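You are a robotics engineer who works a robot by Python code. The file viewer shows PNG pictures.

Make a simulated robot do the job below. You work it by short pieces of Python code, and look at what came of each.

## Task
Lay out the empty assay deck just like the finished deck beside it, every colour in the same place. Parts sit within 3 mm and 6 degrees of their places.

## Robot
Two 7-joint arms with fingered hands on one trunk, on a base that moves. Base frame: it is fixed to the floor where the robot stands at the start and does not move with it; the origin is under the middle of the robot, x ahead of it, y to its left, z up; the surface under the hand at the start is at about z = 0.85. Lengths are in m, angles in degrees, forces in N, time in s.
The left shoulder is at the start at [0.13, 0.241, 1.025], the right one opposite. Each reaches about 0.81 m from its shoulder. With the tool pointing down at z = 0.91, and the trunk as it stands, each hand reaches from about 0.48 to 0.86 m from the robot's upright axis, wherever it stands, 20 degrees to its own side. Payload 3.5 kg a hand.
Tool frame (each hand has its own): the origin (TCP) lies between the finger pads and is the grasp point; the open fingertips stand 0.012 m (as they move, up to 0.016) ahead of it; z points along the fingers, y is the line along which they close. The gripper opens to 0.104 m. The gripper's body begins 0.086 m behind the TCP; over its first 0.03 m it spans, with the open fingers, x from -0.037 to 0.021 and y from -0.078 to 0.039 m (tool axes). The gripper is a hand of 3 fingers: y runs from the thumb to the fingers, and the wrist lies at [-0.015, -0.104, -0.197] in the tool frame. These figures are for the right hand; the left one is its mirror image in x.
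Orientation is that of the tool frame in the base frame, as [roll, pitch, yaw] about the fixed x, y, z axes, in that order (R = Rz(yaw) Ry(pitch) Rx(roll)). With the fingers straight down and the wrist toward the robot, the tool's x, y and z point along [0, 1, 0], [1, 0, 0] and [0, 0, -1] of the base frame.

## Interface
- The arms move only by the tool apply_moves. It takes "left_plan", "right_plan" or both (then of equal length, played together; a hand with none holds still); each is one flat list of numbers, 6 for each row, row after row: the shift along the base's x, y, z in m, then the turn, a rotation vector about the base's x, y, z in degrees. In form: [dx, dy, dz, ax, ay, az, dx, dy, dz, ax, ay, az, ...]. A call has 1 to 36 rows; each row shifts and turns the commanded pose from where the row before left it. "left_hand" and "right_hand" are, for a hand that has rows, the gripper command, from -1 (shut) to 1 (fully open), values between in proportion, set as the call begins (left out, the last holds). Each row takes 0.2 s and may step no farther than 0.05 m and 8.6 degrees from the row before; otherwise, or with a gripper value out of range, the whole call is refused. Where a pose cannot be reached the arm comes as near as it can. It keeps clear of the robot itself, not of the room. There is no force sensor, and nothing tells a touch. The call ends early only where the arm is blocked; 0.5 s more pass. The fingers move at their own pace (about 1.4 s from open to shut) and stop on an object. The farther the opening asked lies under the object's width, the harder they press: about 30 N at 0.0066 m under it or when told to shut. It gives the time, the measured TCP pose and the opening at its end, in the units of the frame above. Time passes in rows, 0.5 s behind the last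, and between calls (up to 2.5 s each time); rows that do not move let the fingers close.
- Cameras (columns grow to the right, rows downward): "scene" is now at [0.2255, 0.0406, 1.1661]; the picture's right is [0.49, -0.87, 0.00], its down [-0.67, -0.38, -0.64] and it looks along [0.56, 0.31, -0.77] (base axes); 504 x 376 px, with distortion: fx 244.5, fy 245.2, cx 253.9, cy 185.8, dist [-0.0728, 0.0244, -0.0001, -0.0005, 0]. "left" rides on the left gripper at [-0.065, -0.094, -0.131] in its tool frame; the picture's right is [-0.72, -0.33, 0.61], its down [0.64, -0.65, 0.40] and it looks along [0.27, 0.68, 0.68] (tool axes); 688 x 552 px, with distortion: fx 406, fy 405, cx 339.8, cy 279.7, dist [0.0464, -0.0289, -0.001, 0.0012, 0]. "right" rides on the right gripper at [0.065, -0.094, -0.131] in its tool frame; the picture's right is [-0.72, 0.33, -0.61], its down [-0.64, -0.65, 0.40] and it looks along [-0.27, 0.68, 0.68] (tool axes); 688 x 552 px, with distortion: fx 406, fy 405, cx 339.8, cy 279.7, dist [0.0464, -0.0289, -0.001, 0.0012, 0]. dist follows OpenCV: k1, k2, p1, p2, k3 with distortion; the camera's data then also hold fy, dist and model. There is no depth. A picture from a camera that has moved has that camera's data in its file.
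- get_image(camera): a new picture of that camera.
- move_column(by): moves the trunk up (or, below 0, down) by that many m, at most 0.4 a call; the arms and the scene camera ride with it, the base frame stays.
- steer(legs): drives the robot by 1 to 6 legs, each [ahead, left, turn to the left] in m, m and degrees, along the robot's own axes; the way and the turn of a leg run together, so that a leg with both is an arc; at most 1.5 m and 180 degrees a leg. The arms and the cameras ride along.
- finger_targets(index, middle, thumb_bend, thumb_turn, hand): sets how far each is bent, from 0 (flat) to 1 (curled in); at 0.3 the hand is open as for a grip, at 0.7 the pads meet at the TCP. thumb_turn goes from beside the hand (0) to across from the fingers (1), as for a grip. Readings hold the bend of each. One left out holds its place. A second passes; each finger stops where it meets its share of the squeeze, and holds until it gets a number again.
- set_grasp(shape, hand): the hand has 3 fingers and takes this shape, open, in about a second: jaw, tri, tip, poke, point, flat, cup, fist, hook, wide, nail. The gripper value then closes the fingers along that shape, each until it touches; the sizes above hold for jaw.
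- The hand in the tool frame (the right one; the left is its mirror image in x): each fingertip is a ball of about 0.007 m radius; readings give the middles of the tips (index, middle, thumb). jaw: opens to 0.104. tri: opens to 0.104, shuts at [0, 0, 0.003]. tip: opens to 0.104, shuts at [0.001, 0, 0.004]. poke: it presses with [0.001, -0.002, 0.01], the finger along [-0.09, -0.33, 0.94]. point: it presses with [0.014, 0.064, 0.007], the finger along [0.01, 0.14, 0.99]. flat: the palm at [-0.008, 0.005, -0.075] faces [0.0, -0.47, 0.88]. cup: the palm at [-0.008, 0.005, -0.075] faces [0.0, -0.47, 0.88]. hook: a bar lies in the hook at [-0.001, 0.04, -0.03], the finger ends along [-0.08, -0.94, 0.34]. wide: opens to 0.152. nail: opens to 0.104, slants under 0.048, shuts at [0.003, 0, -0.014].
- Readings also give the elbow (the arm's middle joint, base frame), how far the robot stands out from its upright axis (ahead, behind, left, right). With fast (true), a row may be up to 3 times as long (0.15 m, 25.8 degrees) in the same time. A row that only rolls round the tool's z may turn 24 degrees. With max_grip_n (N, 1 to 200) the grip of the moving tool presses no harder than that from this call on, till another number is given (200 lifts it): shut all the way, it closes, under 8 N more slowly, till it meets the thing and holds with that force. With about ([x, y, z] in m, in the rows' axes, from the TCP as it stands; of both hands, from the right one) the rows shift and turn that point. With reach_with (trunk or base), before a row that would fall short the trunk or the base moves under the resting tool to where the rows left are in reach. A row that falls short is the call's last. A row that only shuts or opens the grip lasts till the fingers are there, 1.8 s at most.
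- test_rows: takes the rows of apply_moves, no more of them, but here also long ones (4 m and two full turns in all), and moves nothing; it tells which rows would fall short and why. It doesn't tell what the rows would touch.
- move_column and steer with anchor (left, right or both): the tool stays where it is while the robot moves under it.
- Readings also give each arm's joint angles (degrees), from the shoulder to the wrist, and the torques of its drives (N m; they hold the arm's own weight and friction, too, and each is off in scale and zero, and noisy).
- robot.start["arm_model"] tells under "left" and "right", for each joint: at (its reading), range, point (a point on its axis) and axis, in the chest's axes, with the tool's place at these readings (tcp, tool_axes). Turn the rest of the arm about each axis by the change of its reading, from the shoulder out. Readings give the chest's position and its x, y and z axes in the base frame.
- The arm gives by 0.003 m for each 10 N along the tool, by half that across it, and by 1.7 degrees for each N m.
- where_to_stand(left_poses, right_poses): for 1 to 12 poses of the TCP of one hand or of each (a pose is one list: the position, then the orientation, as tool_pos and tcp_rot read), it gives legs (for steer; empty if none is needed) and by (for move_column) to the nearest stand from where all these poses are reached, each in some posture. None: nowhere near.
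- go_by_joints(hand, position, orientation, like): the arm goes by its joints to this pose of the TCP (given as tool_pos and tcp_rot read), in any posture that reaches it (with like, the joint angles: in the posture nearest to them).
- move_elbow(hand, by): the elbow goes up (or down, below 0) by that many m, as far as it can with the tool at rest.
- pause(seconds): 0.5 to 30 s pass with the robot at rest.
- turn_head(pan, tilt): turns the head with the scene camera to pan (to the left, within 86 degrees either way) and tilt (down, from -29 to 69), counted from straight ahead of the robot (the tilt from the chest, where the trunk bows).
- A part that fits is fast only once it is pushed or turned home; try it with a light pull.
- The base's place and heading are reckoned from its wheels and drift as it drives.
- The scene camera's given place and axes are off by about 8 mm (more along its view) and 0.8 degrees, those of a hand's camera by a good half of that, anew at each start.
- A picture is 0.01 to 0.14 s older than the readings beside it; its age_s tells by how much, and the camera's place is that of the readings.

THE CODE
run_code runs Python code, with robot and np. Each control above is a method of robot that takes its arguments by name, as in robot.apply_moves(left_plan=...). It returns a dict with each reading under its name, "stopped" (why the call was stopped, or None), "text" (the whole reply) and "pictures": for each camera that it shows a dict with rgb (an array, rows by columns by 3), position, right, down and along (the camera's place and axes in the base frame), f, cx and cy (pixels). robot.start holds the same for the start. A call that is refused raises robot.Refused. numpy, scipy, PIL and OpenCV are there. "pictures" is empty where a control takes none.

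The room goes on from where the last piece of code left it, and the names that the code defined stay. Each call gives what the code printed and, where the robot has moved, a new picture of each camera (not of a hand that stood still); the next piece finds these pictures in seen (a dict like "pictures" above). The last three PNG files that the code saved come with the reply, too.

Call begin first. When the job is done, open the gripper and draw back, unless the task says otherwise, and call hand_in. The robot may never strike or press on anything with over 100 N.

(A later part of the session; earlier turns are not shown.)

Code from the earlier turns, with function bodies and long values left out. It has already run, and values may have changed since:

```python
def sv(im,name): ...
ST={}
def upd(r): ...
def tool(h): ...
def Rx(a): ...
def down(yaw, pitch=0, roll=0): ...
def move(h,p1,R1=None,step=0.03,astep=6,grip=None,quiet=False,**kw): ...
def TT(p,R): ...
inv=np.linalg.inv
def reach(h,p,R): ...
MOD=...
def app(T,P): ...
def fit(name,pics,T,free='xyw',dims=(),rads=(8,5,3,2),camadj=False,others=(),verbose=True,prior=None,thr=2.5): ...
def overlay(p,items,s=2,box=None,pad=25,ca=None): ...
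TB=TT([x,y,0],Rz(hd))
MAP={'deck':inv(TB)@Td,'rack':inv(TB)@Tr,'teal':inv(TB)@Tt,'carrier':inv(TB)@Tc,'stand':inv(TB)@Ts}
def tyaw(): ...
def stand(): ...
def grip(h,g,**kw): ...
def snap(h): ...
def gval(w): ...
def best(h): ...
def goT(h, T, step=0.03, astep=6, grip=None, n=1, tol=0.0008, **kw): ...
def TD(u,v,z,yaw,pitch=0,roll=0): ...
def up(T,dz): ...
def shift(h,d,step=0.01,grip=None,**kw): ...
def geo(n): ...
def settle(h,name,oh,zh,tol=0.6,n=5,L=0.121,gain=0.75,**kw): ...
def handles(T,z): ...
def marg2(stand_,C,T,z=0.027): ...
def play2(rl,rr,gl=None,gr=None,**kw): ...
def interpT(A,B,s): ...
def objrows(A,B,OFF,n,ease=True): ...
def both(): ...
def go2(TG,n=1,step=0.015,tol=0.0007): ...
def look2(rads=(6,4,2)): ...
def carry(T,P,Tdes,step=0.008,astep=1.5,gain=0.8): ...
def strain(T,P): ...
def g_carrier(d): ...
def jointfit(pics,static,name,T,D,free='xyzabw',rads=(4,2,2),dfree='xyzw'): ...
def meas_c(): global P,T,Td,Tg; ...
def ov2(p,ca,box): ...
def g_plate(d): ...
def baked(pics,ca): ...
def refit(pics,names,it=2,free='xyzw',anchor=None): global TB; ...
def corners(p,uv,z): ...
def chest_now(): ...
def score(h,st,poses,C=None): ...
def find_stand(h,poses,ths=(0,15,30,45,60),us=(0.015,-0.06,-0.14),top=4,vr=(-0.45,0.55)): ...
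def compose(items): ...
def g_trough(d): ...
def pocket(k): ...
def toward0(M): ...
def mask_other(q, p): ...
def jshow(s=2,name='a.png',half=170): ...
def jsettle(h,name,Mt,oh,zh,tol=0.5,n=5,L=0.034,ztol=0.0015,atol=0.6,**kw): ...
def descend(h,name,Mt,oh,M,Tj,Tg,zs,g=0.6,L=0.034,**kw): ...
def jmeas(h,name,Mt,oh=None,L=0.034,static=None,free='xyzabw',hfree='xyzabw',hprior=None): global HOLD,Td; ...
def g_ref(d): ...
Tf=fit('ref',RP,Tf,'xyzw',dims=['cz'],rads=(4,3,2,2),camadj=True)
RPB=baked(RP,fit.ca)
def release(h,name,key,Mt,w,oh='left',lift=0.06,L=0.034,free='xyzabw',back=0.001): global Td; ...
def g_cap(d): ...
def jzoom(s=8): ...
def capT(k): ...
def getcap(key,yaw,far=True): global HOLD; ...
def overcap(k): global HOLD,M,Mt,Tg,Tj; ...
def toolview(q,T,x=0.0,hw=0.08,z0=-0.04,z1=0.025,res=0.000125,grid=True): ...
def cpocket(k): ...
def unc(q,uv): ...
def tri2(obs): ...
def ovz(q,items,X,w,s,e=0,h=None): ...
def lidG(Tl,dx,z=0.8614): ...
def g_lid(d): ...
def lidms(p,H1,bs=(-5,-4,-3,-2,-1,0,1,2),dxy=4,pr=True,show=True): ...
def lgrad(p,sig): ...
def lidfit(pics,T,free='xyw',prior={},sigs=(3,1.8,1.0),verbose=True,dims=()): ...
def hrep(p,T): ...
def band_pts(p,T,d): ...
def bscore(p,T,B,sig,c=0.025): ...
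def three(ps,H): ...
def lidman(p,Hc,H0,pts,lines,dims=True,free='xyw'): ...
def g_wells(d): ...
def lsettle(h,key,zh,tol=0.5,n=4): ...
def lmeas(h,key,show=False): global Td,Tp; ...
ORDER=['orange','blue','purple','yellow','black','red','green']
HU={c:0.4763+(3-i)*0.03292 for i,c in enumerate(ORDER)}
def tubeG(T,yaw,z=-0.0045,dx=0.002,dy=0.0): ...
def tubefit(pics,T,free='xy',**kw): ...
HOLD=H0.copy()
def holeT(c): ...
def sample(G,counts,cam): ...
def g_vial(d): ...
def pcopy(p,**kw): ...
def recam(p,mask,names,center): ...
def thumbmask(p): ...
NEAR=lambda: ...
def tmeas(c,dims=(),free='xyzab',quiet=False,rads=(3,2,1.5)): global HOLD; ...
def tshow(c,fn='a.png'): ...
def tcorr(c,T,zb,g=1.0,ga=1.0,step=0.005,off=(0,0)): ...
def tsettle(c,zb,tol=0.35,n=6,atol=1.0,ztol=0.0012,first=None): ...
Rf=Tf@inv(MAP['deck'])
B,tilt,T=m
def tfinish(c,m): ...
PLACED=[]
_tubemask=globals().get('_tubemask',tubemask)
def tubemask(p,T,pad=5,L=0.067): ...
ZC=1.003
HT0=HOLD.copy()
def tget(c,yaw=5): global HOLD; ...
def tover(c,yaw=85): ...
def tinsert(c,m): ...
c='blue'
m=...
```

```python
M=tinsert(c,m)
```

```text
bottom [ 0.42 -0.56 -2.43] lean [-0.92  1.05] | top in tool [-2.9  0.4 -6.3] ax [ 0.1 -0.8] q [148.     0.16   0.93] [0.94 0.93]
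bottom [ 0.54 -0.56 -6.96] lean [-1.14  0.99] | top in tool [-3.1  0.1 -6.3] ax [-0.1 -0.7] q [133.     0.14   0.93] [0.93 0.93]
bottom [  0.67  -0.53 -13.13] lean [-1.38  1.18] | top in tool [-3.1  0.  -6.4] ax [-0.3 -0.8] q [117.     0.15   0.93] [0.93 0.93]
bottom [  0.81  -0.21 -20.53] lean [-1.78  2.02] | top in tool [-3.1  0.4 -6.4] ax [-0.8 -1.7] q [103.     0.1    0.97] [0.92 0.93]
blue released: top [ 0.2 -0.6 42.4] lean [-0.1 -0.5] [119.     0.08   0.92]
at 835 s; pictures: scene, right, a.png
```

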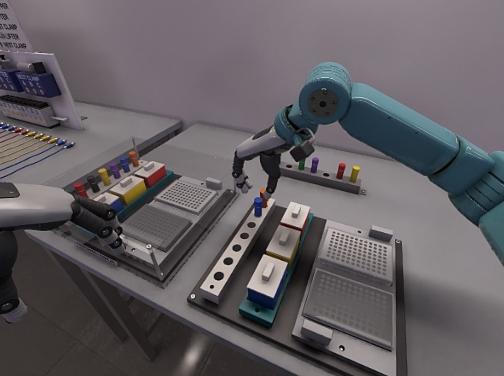

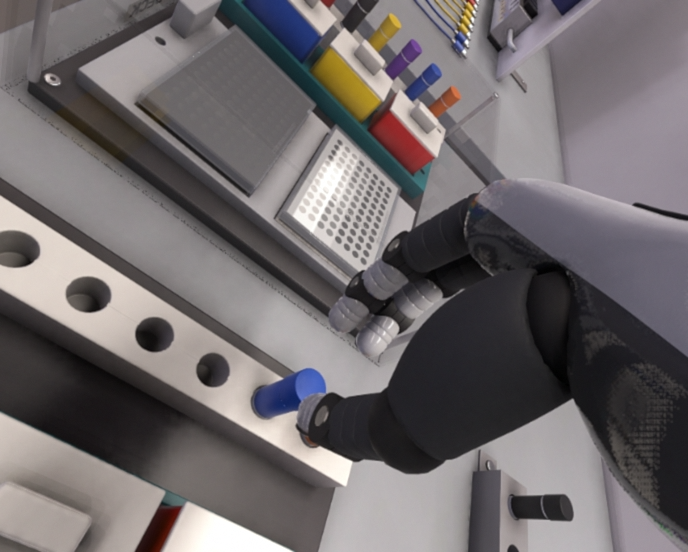

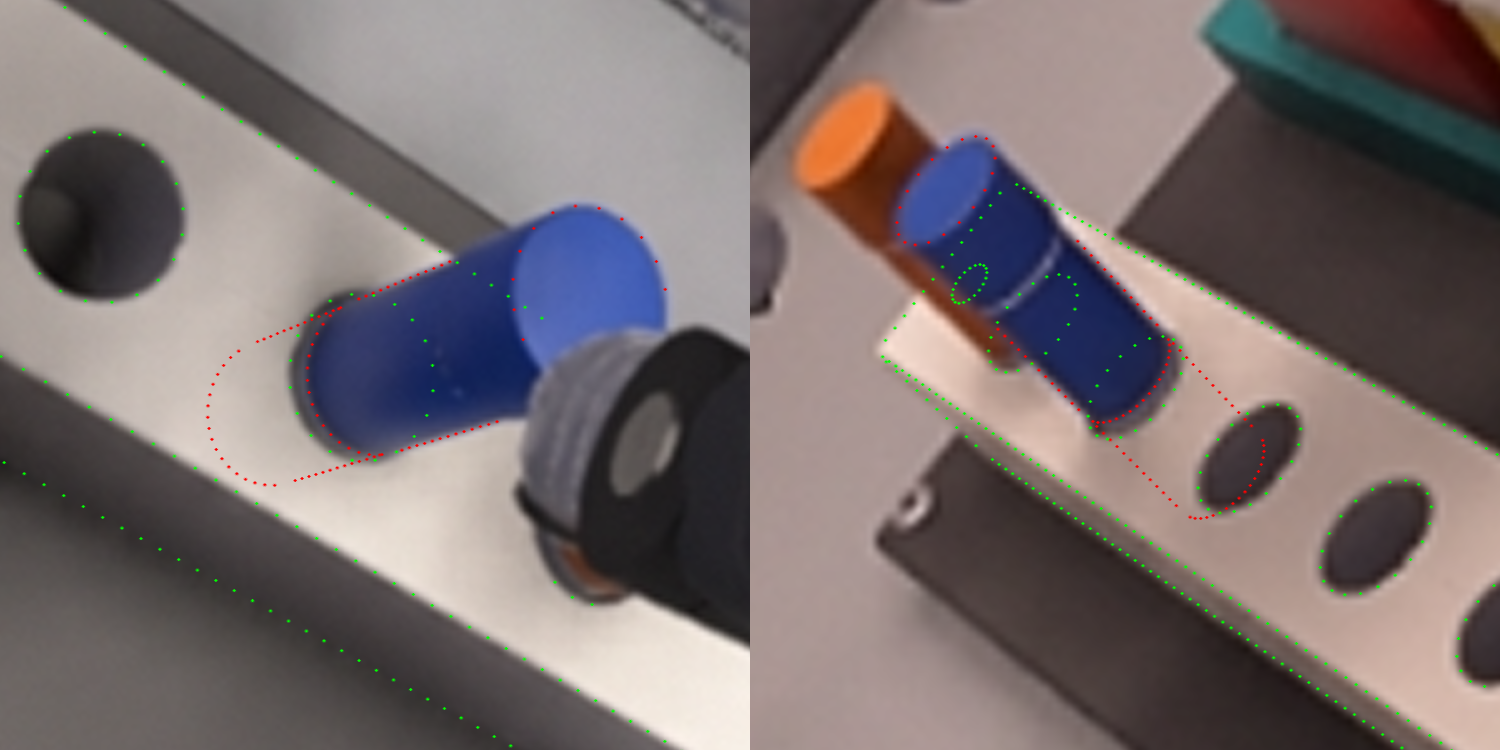

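```python
def tdown(c,T,zb,step=0.003,g=0.7):
    Ht=TB@holeT(c); Lt=MOD['vial'][1]['Lt']/1000; d=app(Ht,[0,0,zb+Lt])-T[:3,3]; d[:2]*=g; shift('right',d,step)
def tfinish(c,m):
    tdown(c,m[2],-0.0208); B,tilt,T=tmeas(c)
    grip('right',gval(0.031)); shift('right',[0,0,0.035],0.008)
    pr=snap('right'); pl=snap('left'); Ht=holeT(c); T=TB@Ht@TT([0,0,0.0424],np.eye(3))
    r=recam(pr,tubemask(pr,T),NEAR(),Ht[:3,3]); l=recam(pl,tubemask(mask_other(pl,pr),T,3),NEAR(),Ht[:3,3]); r['mask']=pr['mask']; l['mask']=mask_other(pl,pr)['mask']
    T=fit('vial',[r,l],T,'xyzab',rads=(4,2,1.5),verbose=False,others=[(geo('rack'),TB@MAP['rack'])]); M=inv(TB@Ht)@T
    print(c,'released: top',(M[:3,3]*1000).round(1),'lean',np.degrees(M[:2,2]).round(1),np.round(fit.q,2))
    tmeas.pics=(r,l); tmeas.T=T; tshow(c)
    MAP['tube_'+c]=TT((Ht@M)[:3,3],np.eye(3)); PLACED.append(c); return M
def tinsert(c,m):
    for k in range(4):
        B,tilt,T=m; tcorr(c,T,-0.0027,0.7,0,step=0.0015); m=tmeas(c)
        if m[0][2]<-0.0012 and np.abs(m[1]).max()<2.5: break
        print('on the rim'); tcorr(c,m[2],0.0025,0.7,1,step=0.002); m=tsettle(c,0.0025,tol=0.6,n=3)
    else: tshow(c); return None
    tdown(c,m[2],-0.006,0.002); m=tmeas(c)
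    if m[0][2]>-0.0043: print('not sinking'); tshow(c); return None
    tdown(c,m[2],-0.014); m=tmeas(c)
    if m[0][2]>-0.012: print('not sinking'); tshow(c); return None
    return tfinish(c,m)
def tall(c,ys=5,yd=85):
    if not tget(c,ys): return None
    m=tover(c,yd); tall.m=m
    if np.linalg.norm(m[0][:2])>0.0012 or fit.q[2]<0.7: print('not centred'); return None
    return tinsert(c,m)
M=tall('purple')
```

```text
right err [-0.3  1.8  2.5] [ 0.18  0.46 -0.15] q [101.7, 41.4, -65.4, 65.2, 46.4, -90.4, 56.6] w 0.0301
right at [0.7817 0.5314 0.9385] err [-0.2 -0.4 -0.6] [-0.02 -0.09  0.01] q [ 99  43 -68  68  46 -87  60] w 0.0301
right at [0.7835 0.5323 0.914 ] err [ 0.4  0.9 -0.1] [ 0.   -0.07  0.07] q [ 96  44 -68  69  46 -85  61] w 0.0301
in tool [-2.7 -0.2 -4.6] [29.    0.09  0.97]
0.0095 [[0.0062, 0.0089, 0.0041], [-0.0107, 0.0124, 0.0043], [0.0002, -0.014, 0.0032]]
held [-3.6  0.4 -5.5] [-0.1 -1.6] [78.    0.1   0.97]
(np.float64(0.0), 37, array([103.,  48., -66., 107.,  84., -78.,  20.]))
right err [ 0.4 -0.6  3. ] [-0.19 -0.12  0.05] q [98.0, 46.0, -58.1, 107.1, 81.2, -83.0, 19.3] w 0.0094
right at [0.5051 0.599  0.9639] err [-0.6 -0.3 -1.2] [0.21 0.23 0.03] q [ 92  48 -59 110  77 -78  20] w 0.0101
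bottom [ 0.33  1.01 18.1 ] lean [-1.23  0.71] | top in tool [-3.5  0.3 -6.6] ax [-1.4 -1.5] q [189.     0.23   0.92] [0.89 0.94]
bottom [ 0.12 -0.14  8.07] lean [-0.35  0.54] | top in tool [-3.6  0.6 -6.4] ax [-1.4 -1.8] q [188.     0.23   0.91] [0.87 0.94]
bottom [ 0.24 -0.15  3.27] lean [-0.41  0.58] | top in tool [-3.6  0.6 -6.3] ax [-1.4 -1.7] q [188.     0.22   0.89] [0.88 0.93]
bottom [ 0.27  0.37 -3.15] lean [0.19 0.55] | top in tool [-3.8  0.6 -6.2] ax [-0.8 -1.8] q [144.     0.17   0.9 ] [0.87 0.93]
bottom [ 0.24 -0.43 -6.75] lean [-0.07  0.78] | top in tool [-3.7  0.6 -6.2] ax [-1.1 -2. ] q [138.     0.18   0.88] [0.87 0.94]
bottom [  0.35  -0.38 -13.85] lean [-0.38  0.71] | top in tool [-3.6  0.5 -6.1] ax [-1.4 -1.8] q [120.     0.11   0.88] [0.87 0.94]
bottom [  0.45  -0.19 -20.26] lean [-0.44  0.94] | top in tool [-3.6  0.7 -6.2] ax [-1.5 -2.1] q [107.     0.15   0.93] [0.84 0.95]
purple released: top [-0.2 -0.1 42.5] lean [-0.2 -0.5] [116.     0.08   0.94]
at 860 s; pictures: scene, right, b.png, a.png
```

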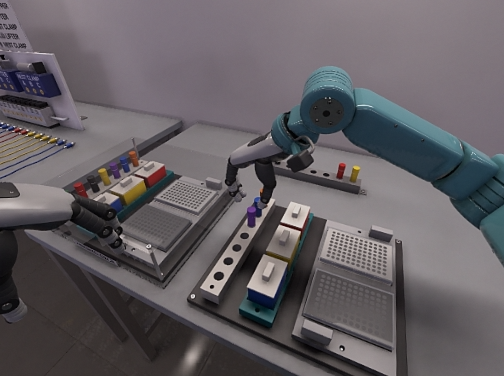

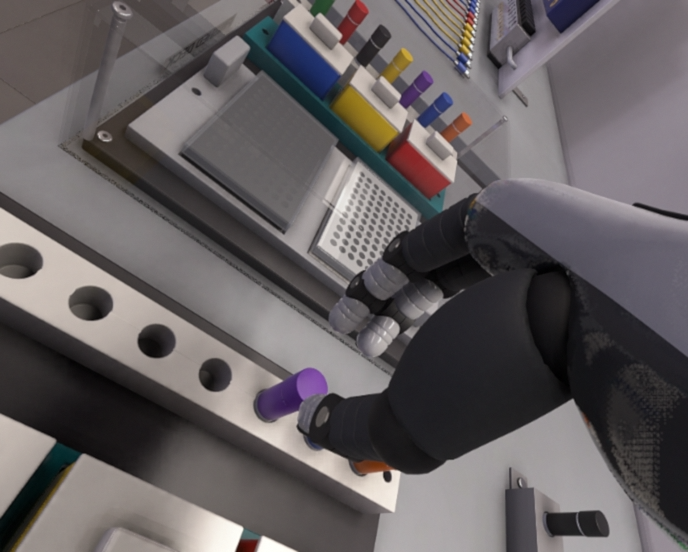

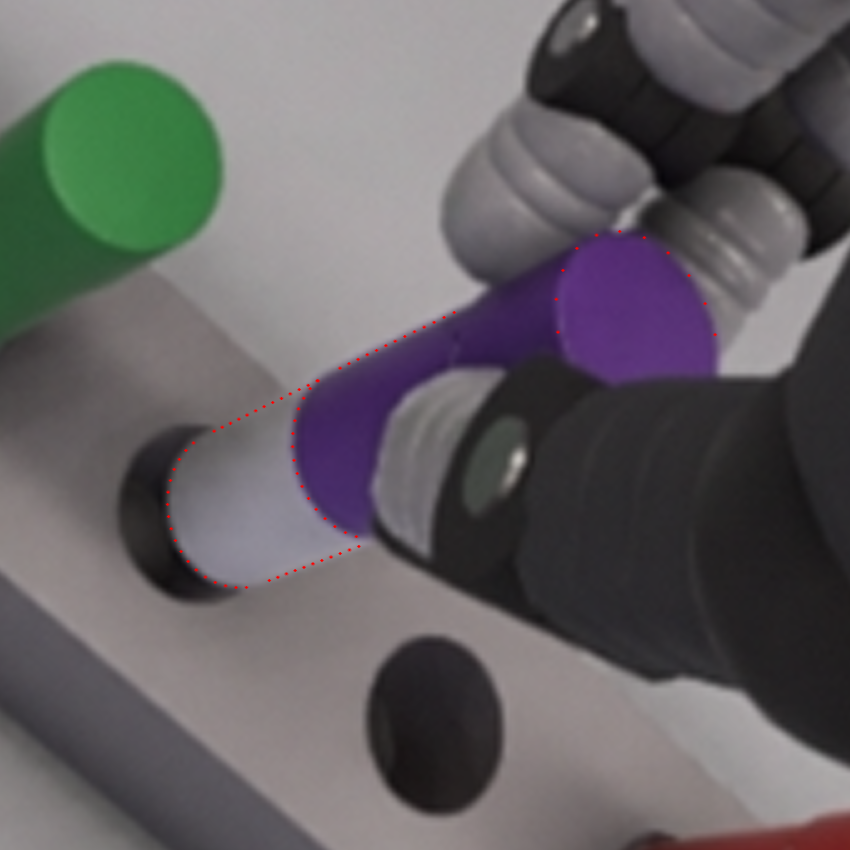

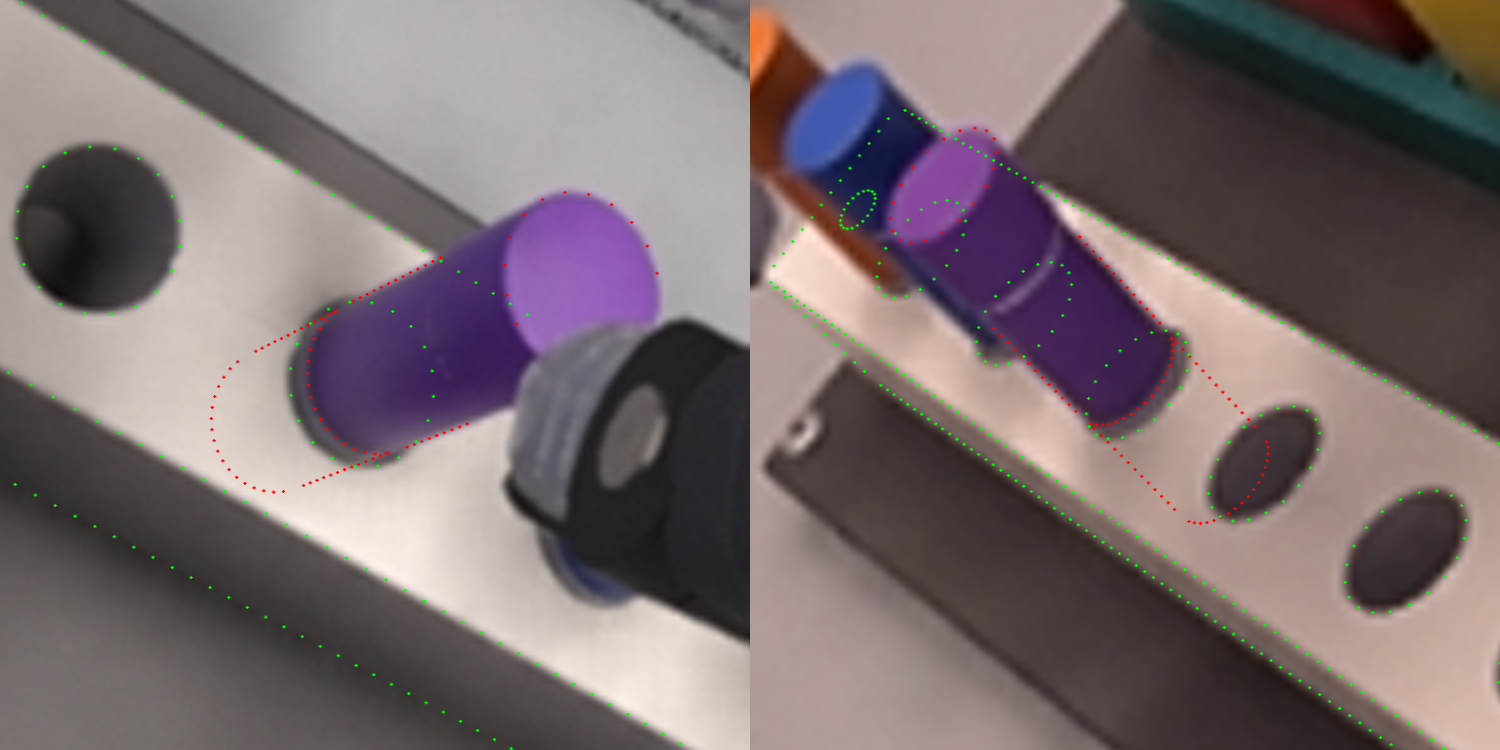

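```python
def tubeG(T,yaw,z=-0.0045,dx=0.0012,dy=0.0):
    R=down(tyaw()+yaw); return TT(T[:3,3]+[0,0,z]+R[:,0]*dx+R[:,1]*dy,R)
M=tall('yellow')
```

```text
right err [-2.1  0.5  0.2] [ 0.41  0.01 -0.45] q [94.9, 60.8, -59.1, 85.1, 50.8, -92.6, 55.8] w 0.0306
right at [0.782  0.4238 0.938 ] err [ 0.   1.  -2.1] [-0.09 -0.44  0.28] q [ 93  63 -64  87  51 -87  58] w 0.0306
right at [0.7828 0.4239 0.9156] err [0.3 0.6 0.5] [-0.   -0.19  0.03] q [ 90  63 -64  87  50 -85  60] w 0.0306
in tool [-1.6 -0.1 -4. ] [33.    0.16  0.94]
0.0106 [[0.0063, 0.0111, 0.0041], [-0.0114, 0.0115, 0.0036], [0.0002, -0.0136, 0.0035]]
held [-1.8  0.1 -4.8] [-1.6 -1. ] [81.    0.13  0.9 ]
(np.float64(0.0), 31, array([104.,  47., -66., 113.,  83., -79.,  27.]))
right err [-1.8  1.2  0. ] [ 0.33 -0.27  0.25] q [97.6, 44.3, -57.9, 113.0, 79.0, -84.1, 26.2] w 0.0108
right at [0.473  0.5983 0.9649] err [ 0.2 -0.3 -0.9] [0.06 0.29 0.12] q [ 92  46 -59 115  76 -80  26] w 0.0124
bottom [-1.76  1.22 17.38] lean [ 1.22 -0.76] | top in tool [-2.8 -0.1 -5.2] ax [1. 0.] q [194.     0.19   0.91] [0.94 0.93]
bottom [-0.35  0.53  7.65] lean [0.28 0.34] | top in tool [-2.8 -0.  -5.1] ax [ 1.  -0.1] q [194.     0.16   0.95] [0.92 0.94]
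bottom [ 0.08 -0.57  2.58] lean [0.36 0.41] | top in tool [-2.8  0.1 -5. ] ax [ 1.1 -0.1] q [194.     0.15   0.95] [0.94 0.94]
bottom [-0.55  0.42 -1.77] lean [0.47 0.61] | top in tool [-2.9  0.3 -4.9] ax [ 1.2 -0.3] q [153.     0.21   0.92] [0.94 0.94]
bottom [ 0.01 -0.42 -5.93] lean [0.54 0.16] | top in tool [-2.9  0.  -5.1] ax [1.3 0.1] q [145.     0.2    0.94] [0.91 0.93]
bottom [ -0.37  -0.39 -14.22] lean [ 0.2 -0.1] | top in tool [-2.8 -0.  -5.1] ax [0.9 0.4] q [121.     0.12   0.94] [0.9  0.94]
bottom [ -0.41   0.17 -20.42] lean [0.11 0.35] | top in tool [-2.9  0.  -5. ] ax [ 0.8 -0. ] q [108.     0.16   0.9 ] [0.88 0.94]
yellow released: top [-0.6 -0.1 42.5] lean [-0.1 -0.7] [121.     0.16   0.81]
at 885 s; pictures: scene, right, b.png, a.png
```

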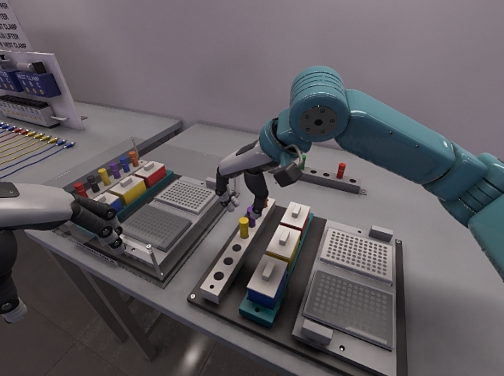

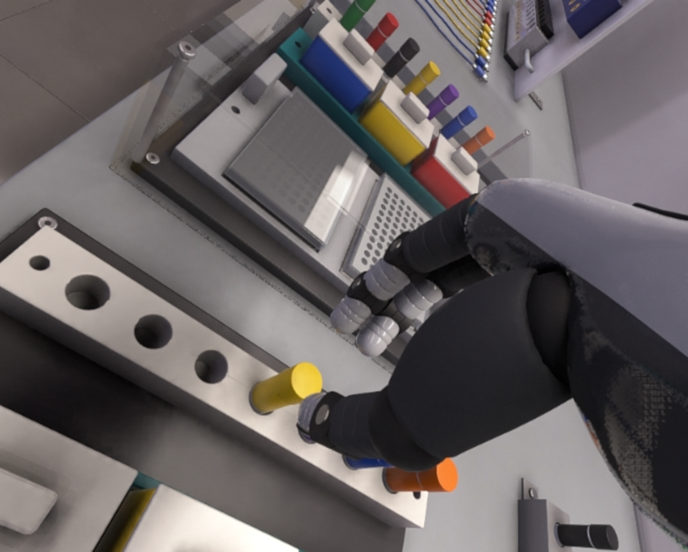

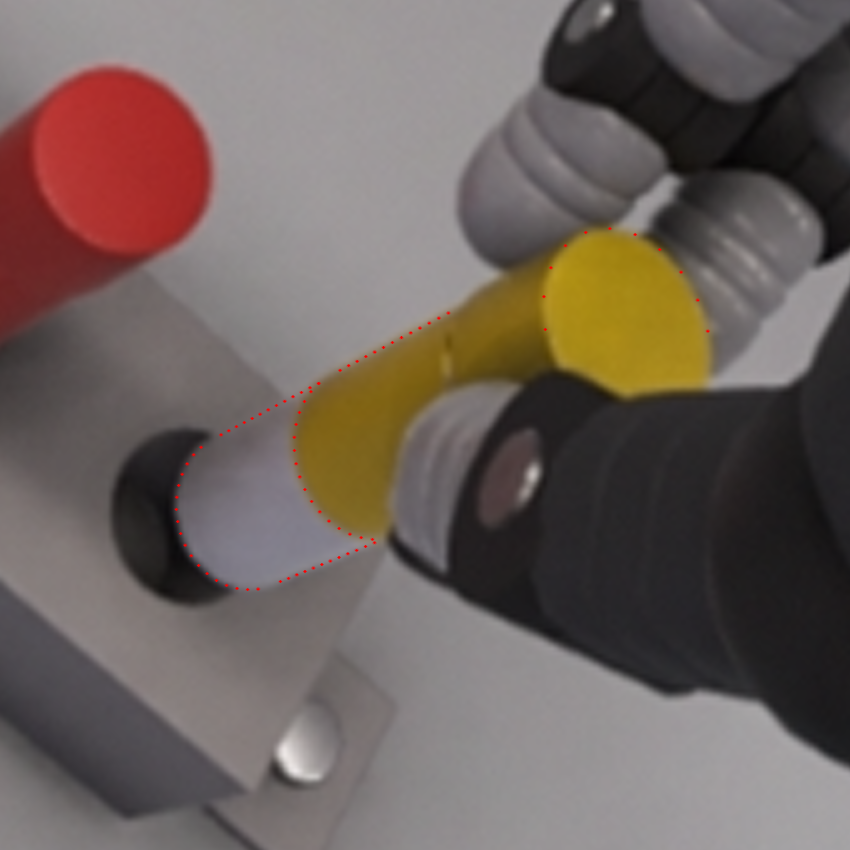

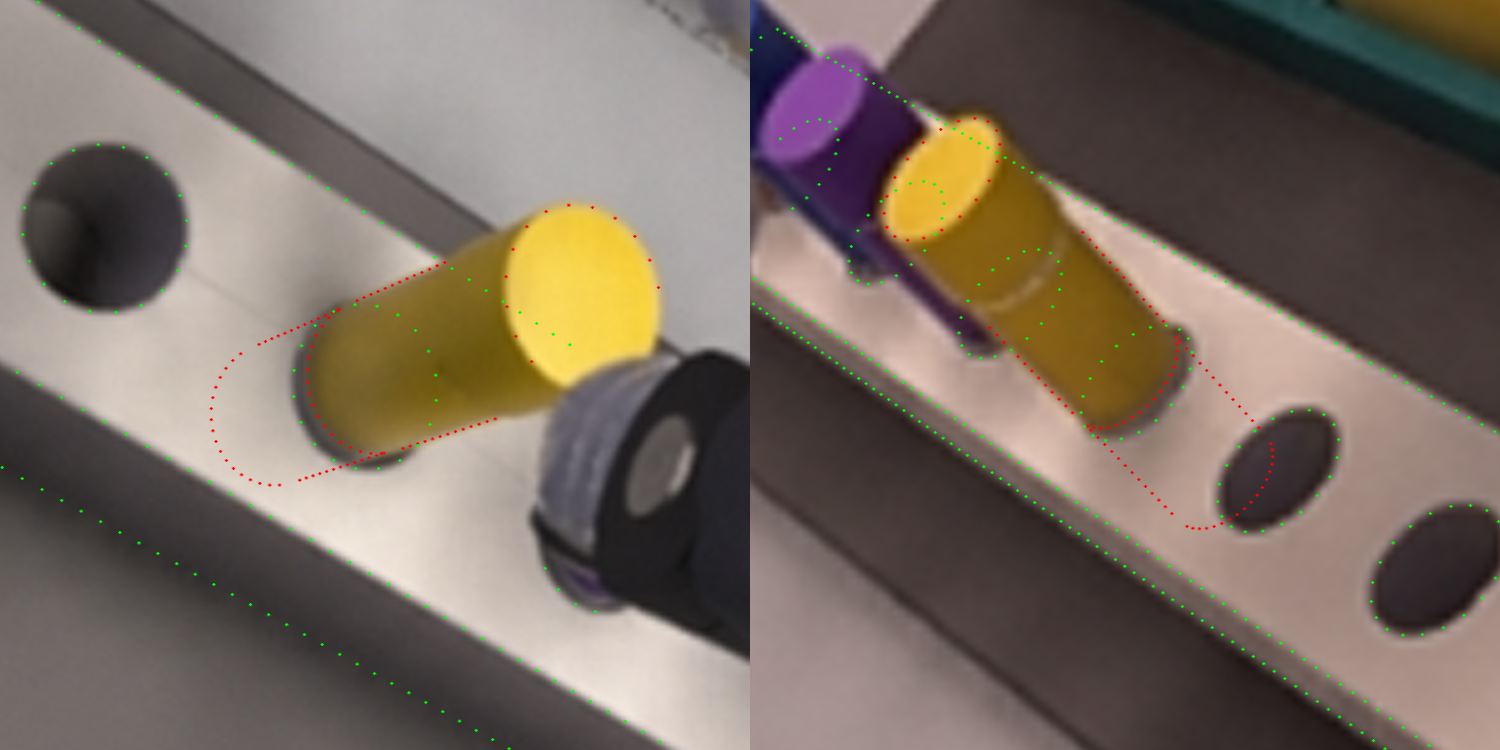

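```python
for y in (-10,0,10,20,30,40):
    print(y,[round(score('right',stand(),[(0.7815,0.638,z,y)])) for z in (0.914,0.96,1.003)],[round(score('right',stand(),[(0.7815,0.566,z,y)])) for z in (0.914,1.003)])
for cc_ in ('black','red','green'):
    print(cc_,[(y,round(score('right',stand(),[(HU[cc_],0.597,z,y) for z in (0.925,1.003)]))) for y in (75,85,95,100)])
for Tt in (TD(0.21,0.70,1.02,-14),TD(0.20,0.72,1.01,-18),TD(0.19,0.74,1.01,-22),TD(0.2,0.74,1.0,-25)): print(reach('left',Tt[:3,3],Tt[:3,:3]))
```

```text
-10 [-1, -1, -1] [28, 23]
0 [2, -1, -1] [32, 26]
10 [17, 12, -1] [36, 30]
20 [23, 19, 9] [40, 33]
30 [24, 20, 12] [44, 36]
40 [22, 18, 9] [46, 38]
black [(75, 20), (85, 22), (95, 26), (100, 27)]
red [(75, 16), (85, 18), (95, 21), (100, 23)]
green [(75, 13), (85, 14), (95, 17), (100, 18)]
(np.float64(0.0), 16, array([119.,  56., -77., 128., 102., -69.,  18.]))
(np.float64(0.1), 17, array([117.,  59., -77., 127., 105., -68.,   7.]))
(np.float64(0.0), 21, array([115.,  62., -76., 123., 110., -70.,  -3.]))
(np.float64(0.0), 23, array([113.,  60., -77., 121., 110., -69.,  -7.]))
at 885 s; pictures: none, as the robot has not moved
```

```python
Tt=TD(0.20,0.73,1.005,-22); move('left',Tt[:3,3],Tt[:3,:3]); recam.D.pop('left',None)
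M=tall('black',30,92)
```

```text
left err [ 0.6 -0.1  1.1] [-0.22 -0.06 -0.05] q [113.8, 59.6, -75.5, 123.7, 108.2, -68.7, -0.8] w 0.0903
right err [ 0.7  0.5 -0.5] [-0.29 -0.12 -0.15] q [106.7, 21.1, -63.2, 31.0, 52.4, -72.1, 23.4] w 0.0294
right at [0.7795 0.6386 0.9389] err [-2.2 -0.3  0.5] [ 0.1  -0.03 -0.07] q [102  26 -67  40  54 -70  29] w 0.0294
right at [0.7825 0.6398 0.9148] err [0.2 0.8 1.3] [0.11 0.04 0.01] q [100  25 -66  39  53 -68  29] w 0.0294
in tool [-1.2 -0.3 -3.2] [30.    0.06  1.  ]
0.0104 [[0.0056, 0.014, 0.0046], [-0.0115, 0.0121, 0.0037], [0.0004, -0.0119, 0.0028]]
held [-0.2  3.9 -4.2] [-1.1 -4.7] [87.    0.1   0.94]
(np.float64(0.0), 29, array([103.,  45., -64., 115.,  85., -79.,  24.]))
right err [-0.2  1.   1.8] [ 0.08 -0.39 -0.15] q [96.2, 41.9, -55.6, 115.1, 81.1, -85.4, 23.7] w 0.0092
right at [0.442  0.5985 0.9651] err [ 0.1 -0.1 -1.1] [0.29 0.01 0.26] q [ 92  44 -58 118  78 -80  23] w 0.0092
bottom [ 0.49  1.01 18.9 ] lean [-1.46  2.14] | top in tool [ 0.3  2.1 -6. ] ax [-1.3 -3. ] q [193.     0.23   0.93] [0.88 0.84]
bottom [-0.1  -0.69  8.08] lean [0.31 0.48] | top in tool [ 0.3  2.2 -5.9] ax [-1.3 -3.1] q [193.     0.15   0.93] [0.89 0.84]
bottom [-0.48 -0.22  2.88] lean [0.17 1.35] | top in tool [ 0.2  2.6 -5.8] ax [-1.4 -3.8] q [194.     0.13   0.89] [0.93 0.84]
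bottom [ 1.08 -0.31  2.63] lean [-0.11  0.23] | top in tool [-0.   2.8 -5.6] ax [-1.1 -4. ] q [193.     0.17   0.93] [0.92 0.85]
bottom [ 0.99 -0.18  2.7 ] lean [-0.13  0.2 ] | top in tool [ 0.   2.7 -5.6] ax [-1.2 -3.9] q [192.     0.15   0.93] [0.93 0.84]
bottom [-0.32 -0.12 -2.64] lean [-1.1  -0.76] | top in tool [ 0.4  2.6 -5.3] ax [-2.1 -2.9] q [149.     0.11   0.92] [0.94 0.84]
bottom [ 0.82  0.56 -6.64] lean [-0.52 -0.27] | top in tool [ 0.4  2.5 -5.4] ax [-1.6 -3.4] q [135.     0.14   0.89] [0.93 0.83]
bottom [  0.79   0.68 -14.28] lean [-0.57 -0.52] | top in tool [ 0.5  2.4 -5.5] ax [-1.7 -3.2] q [119.     0.11   0.92] [0.92 0.84]
bottom [  0.72   0.63 -20.68] lean [-0.69 -0.59] | top in tool [ 0.4  2.6 -5.3] ax [-1.7 -3. ] q [103.     0.1    0.95] [0.93 0.84]
black released: top [ 0.3  0.4 42.4] lean [-0.1 -0.1] [120.     0.09   0.96]
at 915 s; pictures: scene, right, left, b.png, a.png
```

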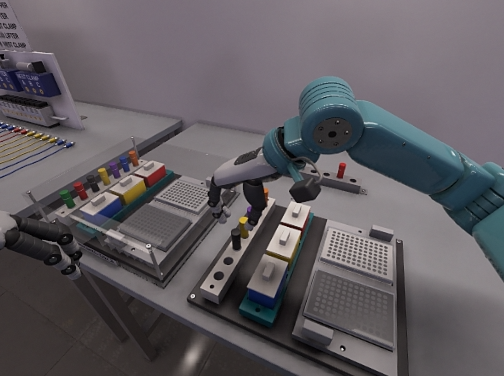

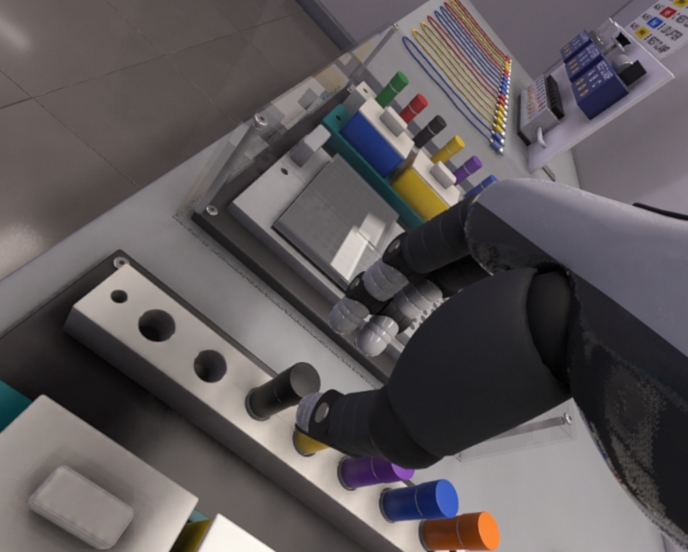

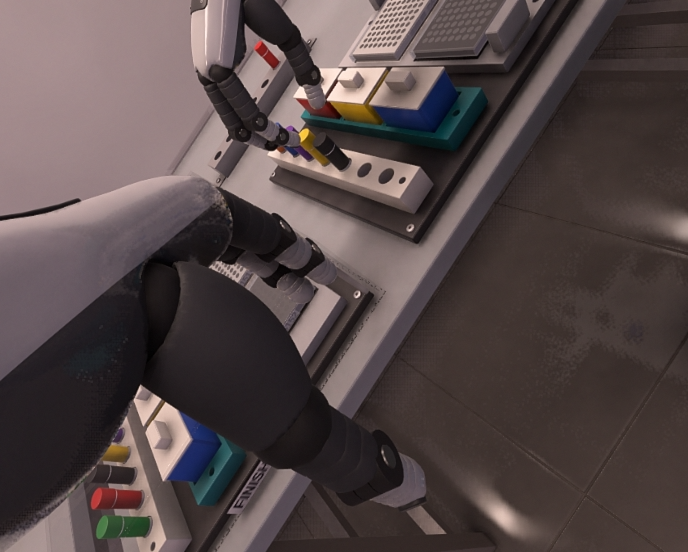

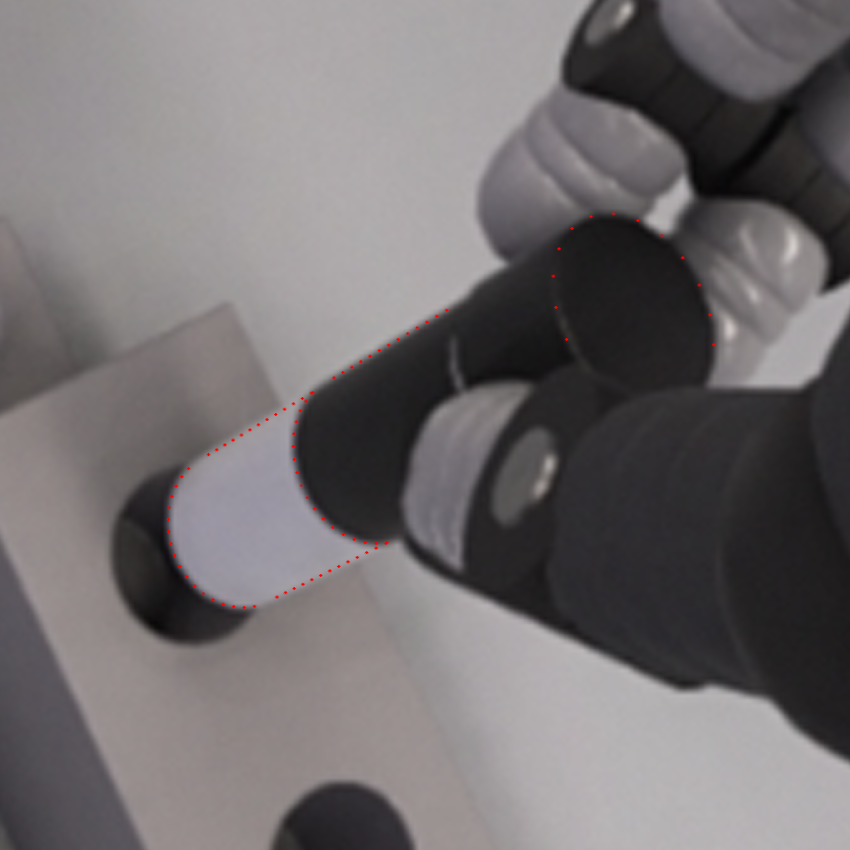

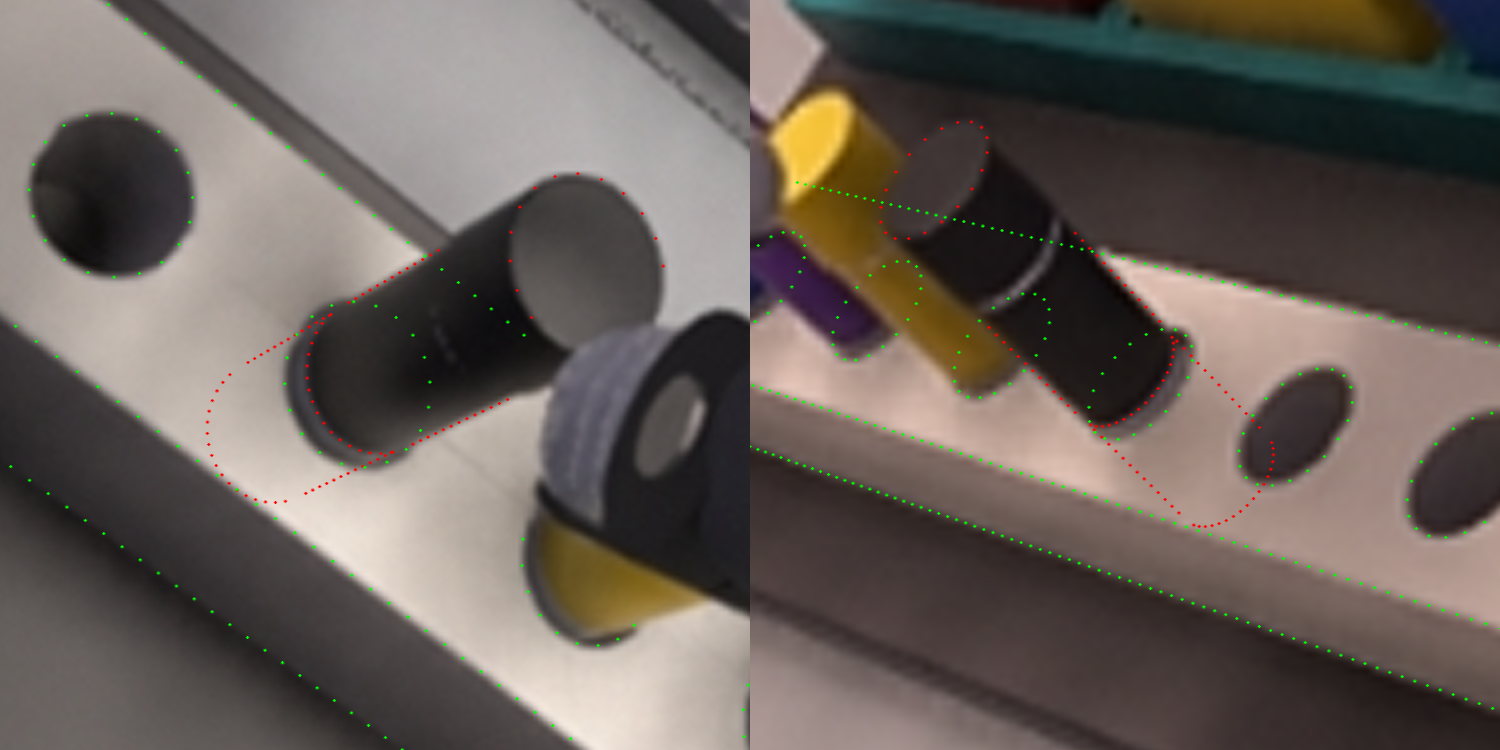

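```python
M=tall('red',25,94)
```

```text
right err [-0.8 -0.1 -1. ] [ 0.29  0.45 -0.35] q [92.8, 58.1, -55.0, 79.8, 57.1, -83.7, 35.4] w 0.0261
right at [0.7814 0.4592 0.9403] err [-0.1  0.6  0.7] [ 0.12 -0.3   0.11] q [ 88  60 -55  82  56 -79  37] w 0.0261
right at [0.7818 0.4597 0.9149] err [-0.3  0.4  0.4] [-0.2   0.15  0.11] q [ 87  60 -59  82  56 -76  38] w 0.0261
in tool [-1.9 -0.  -4.1] [31.    0.07  0.97]
0.006 [[0.0066, 0.0108, 0.0046], [-0.0117, 0.0138, 0.0037], [0.0007, -0.0117, 0.0037]]
held [-3.5  2.7 -5. ] [ 1.3 -2.2] [83.    0.1   0.96]
(np.float64(0.0), 25, array([103.,  43., -65., 119.,  84., -79.,  29.]))
right err [-1.4 -1.9 -0.8] [ 0.1  -0.39 -0.05] q [95.5, 39.2, -55.1, 119.9, 80.0, -86.8, 28.5] w 0.007
right at [0.4088 0.5974 0.9651] err [ 0.3  0.5 -0.5] [-0.19  0.14 -0.15] q [ 90  41 -57 122  76 -83  28] w 0.0066
bottom [ 0.31  2.03 18.18] lean [0.94 0.87] | top in tool [-3.1  2.  -5.8] ax [ 1. -1.] q [190.     0.15   0.89] [0.83 0.86]
bottom [1.8  0.54 7.35] lean [-2.16  0.94] | top in tool [-3.2  2.3 -5.8] ax [-0.9 -2.3] q [165.     0.4    0.73] [0.86 0.85]
bottom [ 1.37 -0.7   3.37] lean [-1.13  0.51] | top in tool [-2.6  2.3 -5.8] ax [-1.9 -2.7] q [179.     0.25   0.82] [0.84 0.85]
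bottom [-2.22  0.49  2.29] lean [ 2.16 -0.88] | top in tool [-2.8  2.3 -5.8] ax [-0.1 -1.7] q [184.     0.29   0.81] [0.88 0.85]
bottom [-0.32  0.24  2.27] lean [0.2  0.07] | top in tool [-3.1  2.5 -5.7] ax [ 0.4 -1.8] q [186.     0.17   0.89] [0.88 0.85]
bottom [-0.46  0.17 -3.21] lean [-0.06  0.11] | top in tool [-3.   2.4 -5.7] ax [ 0.1 -1.8] q [140.     0.18   0.86] [0.9  0.85]
bottom [-0.35  0.46 -5.87] lean [0.27 0.11] | top in tool [-3.1  2.5 -5.6] ax [ 0.4 -1.7] q [141.     0.17   0.89] [0.89 0.85]
bottom [  0.02   0.08 -14.2 ] lean [ 0.39 -0.06] | top in tool [-3.1  2.4 -5.6] ax [ 0.5 -1.5] q [120.     0.11   0.87] [0.87 0.85]
bottom [  0.1    0.07 -20.4 ] lean [ 0.42 -0.17] | top in tool [-3.1  2.3 -5.5] ax [ 0.6 -1.4] q [106.     0.1    0.92] [0.87 0.85]
red released: top [-0.1 -0.2 42.5] lean [-0.3 -0.3] [119.     0.09   0.93]
at 941 s; pictures: scene, right, b.png, a.png
```

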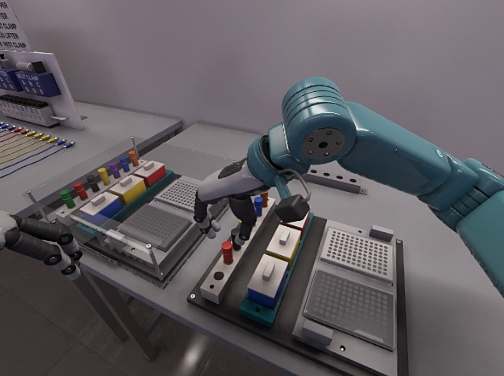

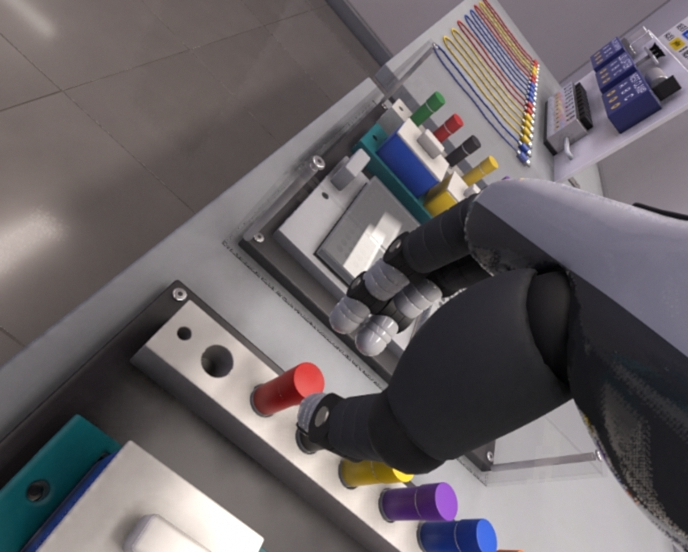

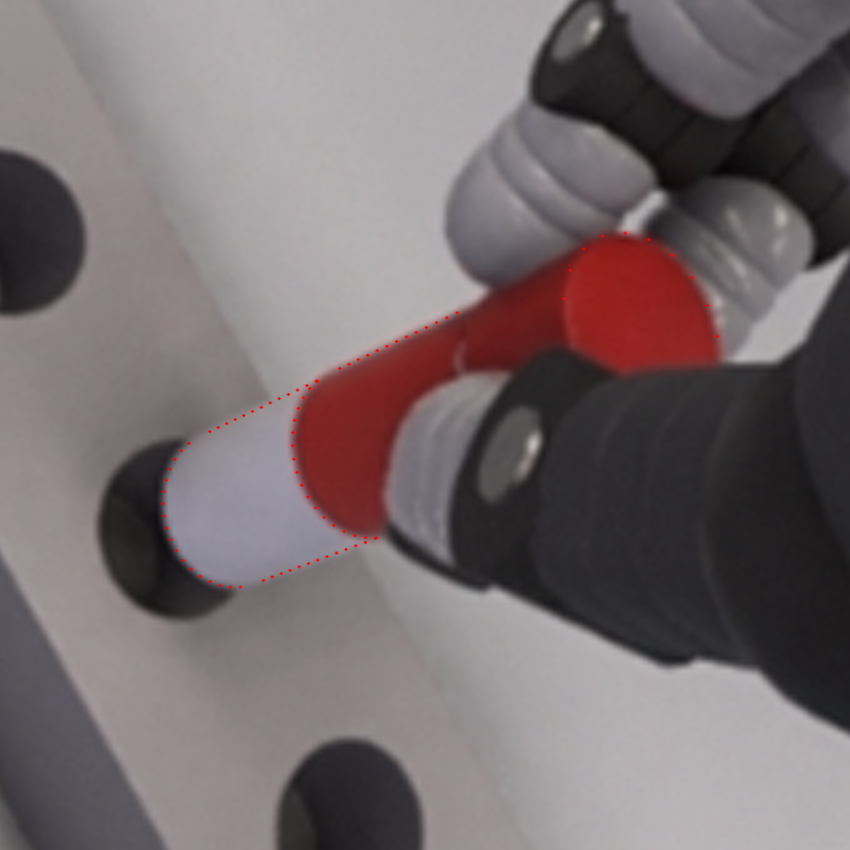

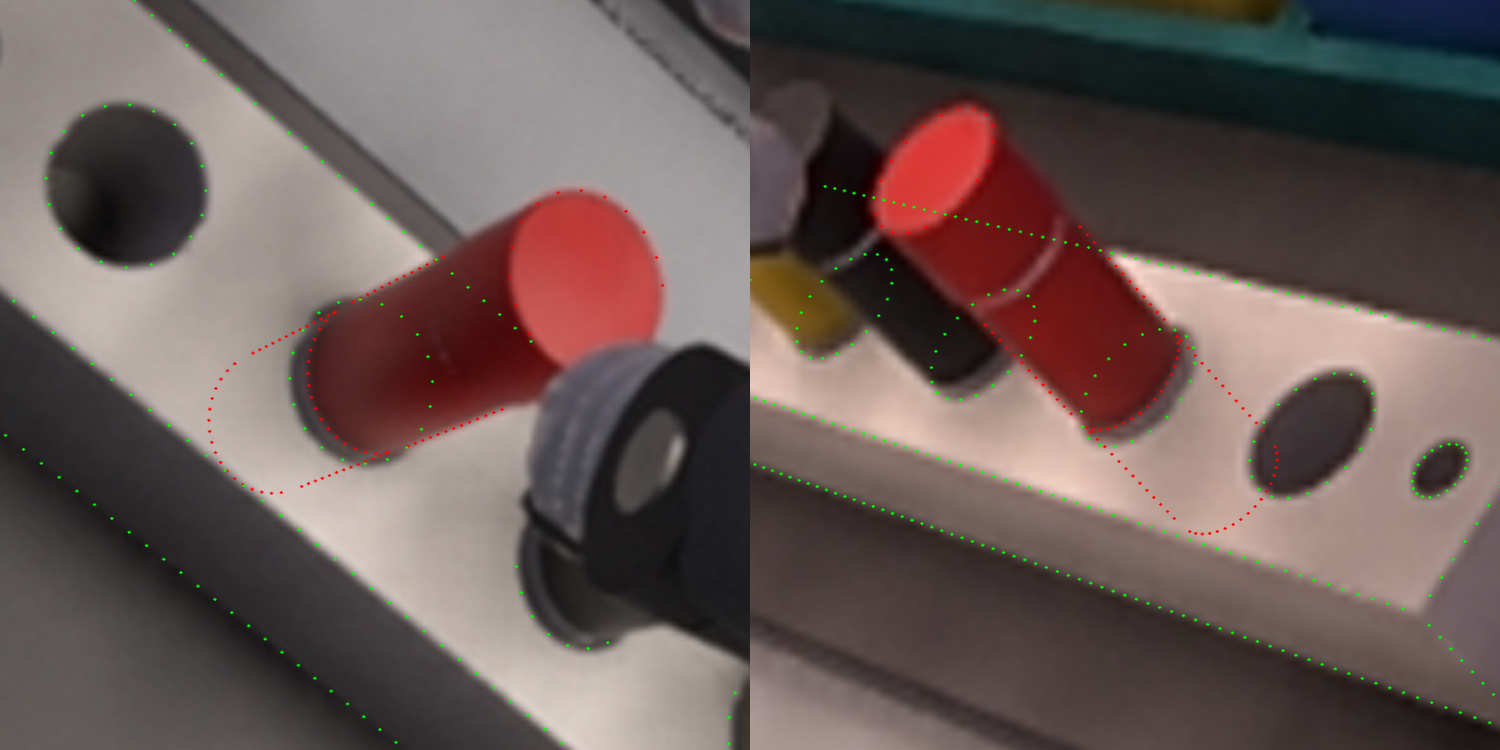

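```python
M=tall('green',25,96)
print(M)
```

```text
right err [-1.5 -1.8 -2. ] [0.19 0.26 0.15] q [98.9, 39.3, -58.8, 61.3, 50.3, -82.0, 35.4] w 0.031
right at [0.7825 0.57   0.9385] err [ 0.5  2.9 -0.4] [-0.22 -0.02 -0.32] q [ 96  39 -61  61  50 -78  38] w 0.031
right at [0.7815 0.5669 0.9137] err [-0.2 -0.8 -0.3] [ 0.07 -0.27 -0.17] q [ 93  41 -61  64  49 -76  39] w 0.031
in tool [-1.  -0.2 -4.8] [34.    0.07  0.97]
0.0095 [[0.0068, 0.0088, 0.0039], [-0.0112, 0.0079, 0.0043], [-0.0003, -0.0172, 0.0028]]
held [-1.5 -2.7 -5.7] [-0.9 -0.2] [85.    0.11  0.94]
(np.float64(0.0), 22, array([104.,  39., -65., 122.,  84., -80.,  33.]))
right err [-0.3 -0.9 -0.4] [-0.18  0.26  0.05] q [95.9, 35.3, -54.9, 122.4, 79.7, -88.4, 32.5] w 0.0069
right at [0.3741 0.6011 0.9661] err [-0.9  1.   1.2] [ 0.23 -0.11 -0.07] q [ 91  37 -57 125  74 -85  32] w 0.0069
bottom [-0.68  2.57 19.65] lean [-1.4  -1.04] | top in tool [-1.9 -2.7 -5.3] ax [-0.9  0.6] q [188.     0.19   0.88] [0.79 0.86]
bottom [ 0.62 -0.43  6.89] lean [-0.44  0.49] | top in tool [-1.9 -2.4 -5.1] ax [-0.9  0.2] q [188.     0.17   0.88] [0.83 0.84]
bottom [0.89 0.16 3.  ] lean [-0.54  0.44] | top in tool [-2.  -2.4 -5.1] ax [-0.9  0.2] q [188.     0.17   0.86] [0.82 0.85]
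bottom [-0.04 -0.18  2.97] lean [-0.63  0.39] | top in tool [-1.8 -2.5 -5.3] ax [-1.   0.2] q [186.     0.18   0.87] [0.82 0.84]
bottom [-0.06 -0.65 -4.06] lean [-0.54  0.04] | top in tool [-1.9 -2.4 -5.1] ax [-1.   0.7] q [142.     0.16   0.88] [0.82 0.83]
bottom [ 0.2  -0.12 -5.97] lean [-0.52  0.71] | top in tool [-2.  -2.2 -4.9] ax [-0.9  0.1] q [137.     0.14   0.88] [0.82 0.84]
bottom [  0.41   0.2  -14.25] lean [0.12 0.96] | top in tool [-2.  -2.3 -5.1] ax [-0.2 -0.2] q [119.     0.13   0.96] [0.82 0.83]
bottom [  0.16  -0.39 -20.33] lean [0.77 0.83] | top in tool [-2.3 -2.1 -4.8] ax [0.4 0.1] q [104.     0.11   0.92] [0.81 0.82]
green released: top [-0.5 -0.3 42.8] lean [-0.5  0.1] [123.     0.09   0.89]
[[ 0.99995402  0.00002333 -0.00958951 -0.00049354]
 [-0.00000523  0.99999822  0.00188742 -0.00027974]
 [ 0.00958954 -0.00188729  0.99995224  0.04278602]
 [ 0.          0.          0.          1.        ]]
at 967 s; pictures: scene, right, b.png, a.png
```

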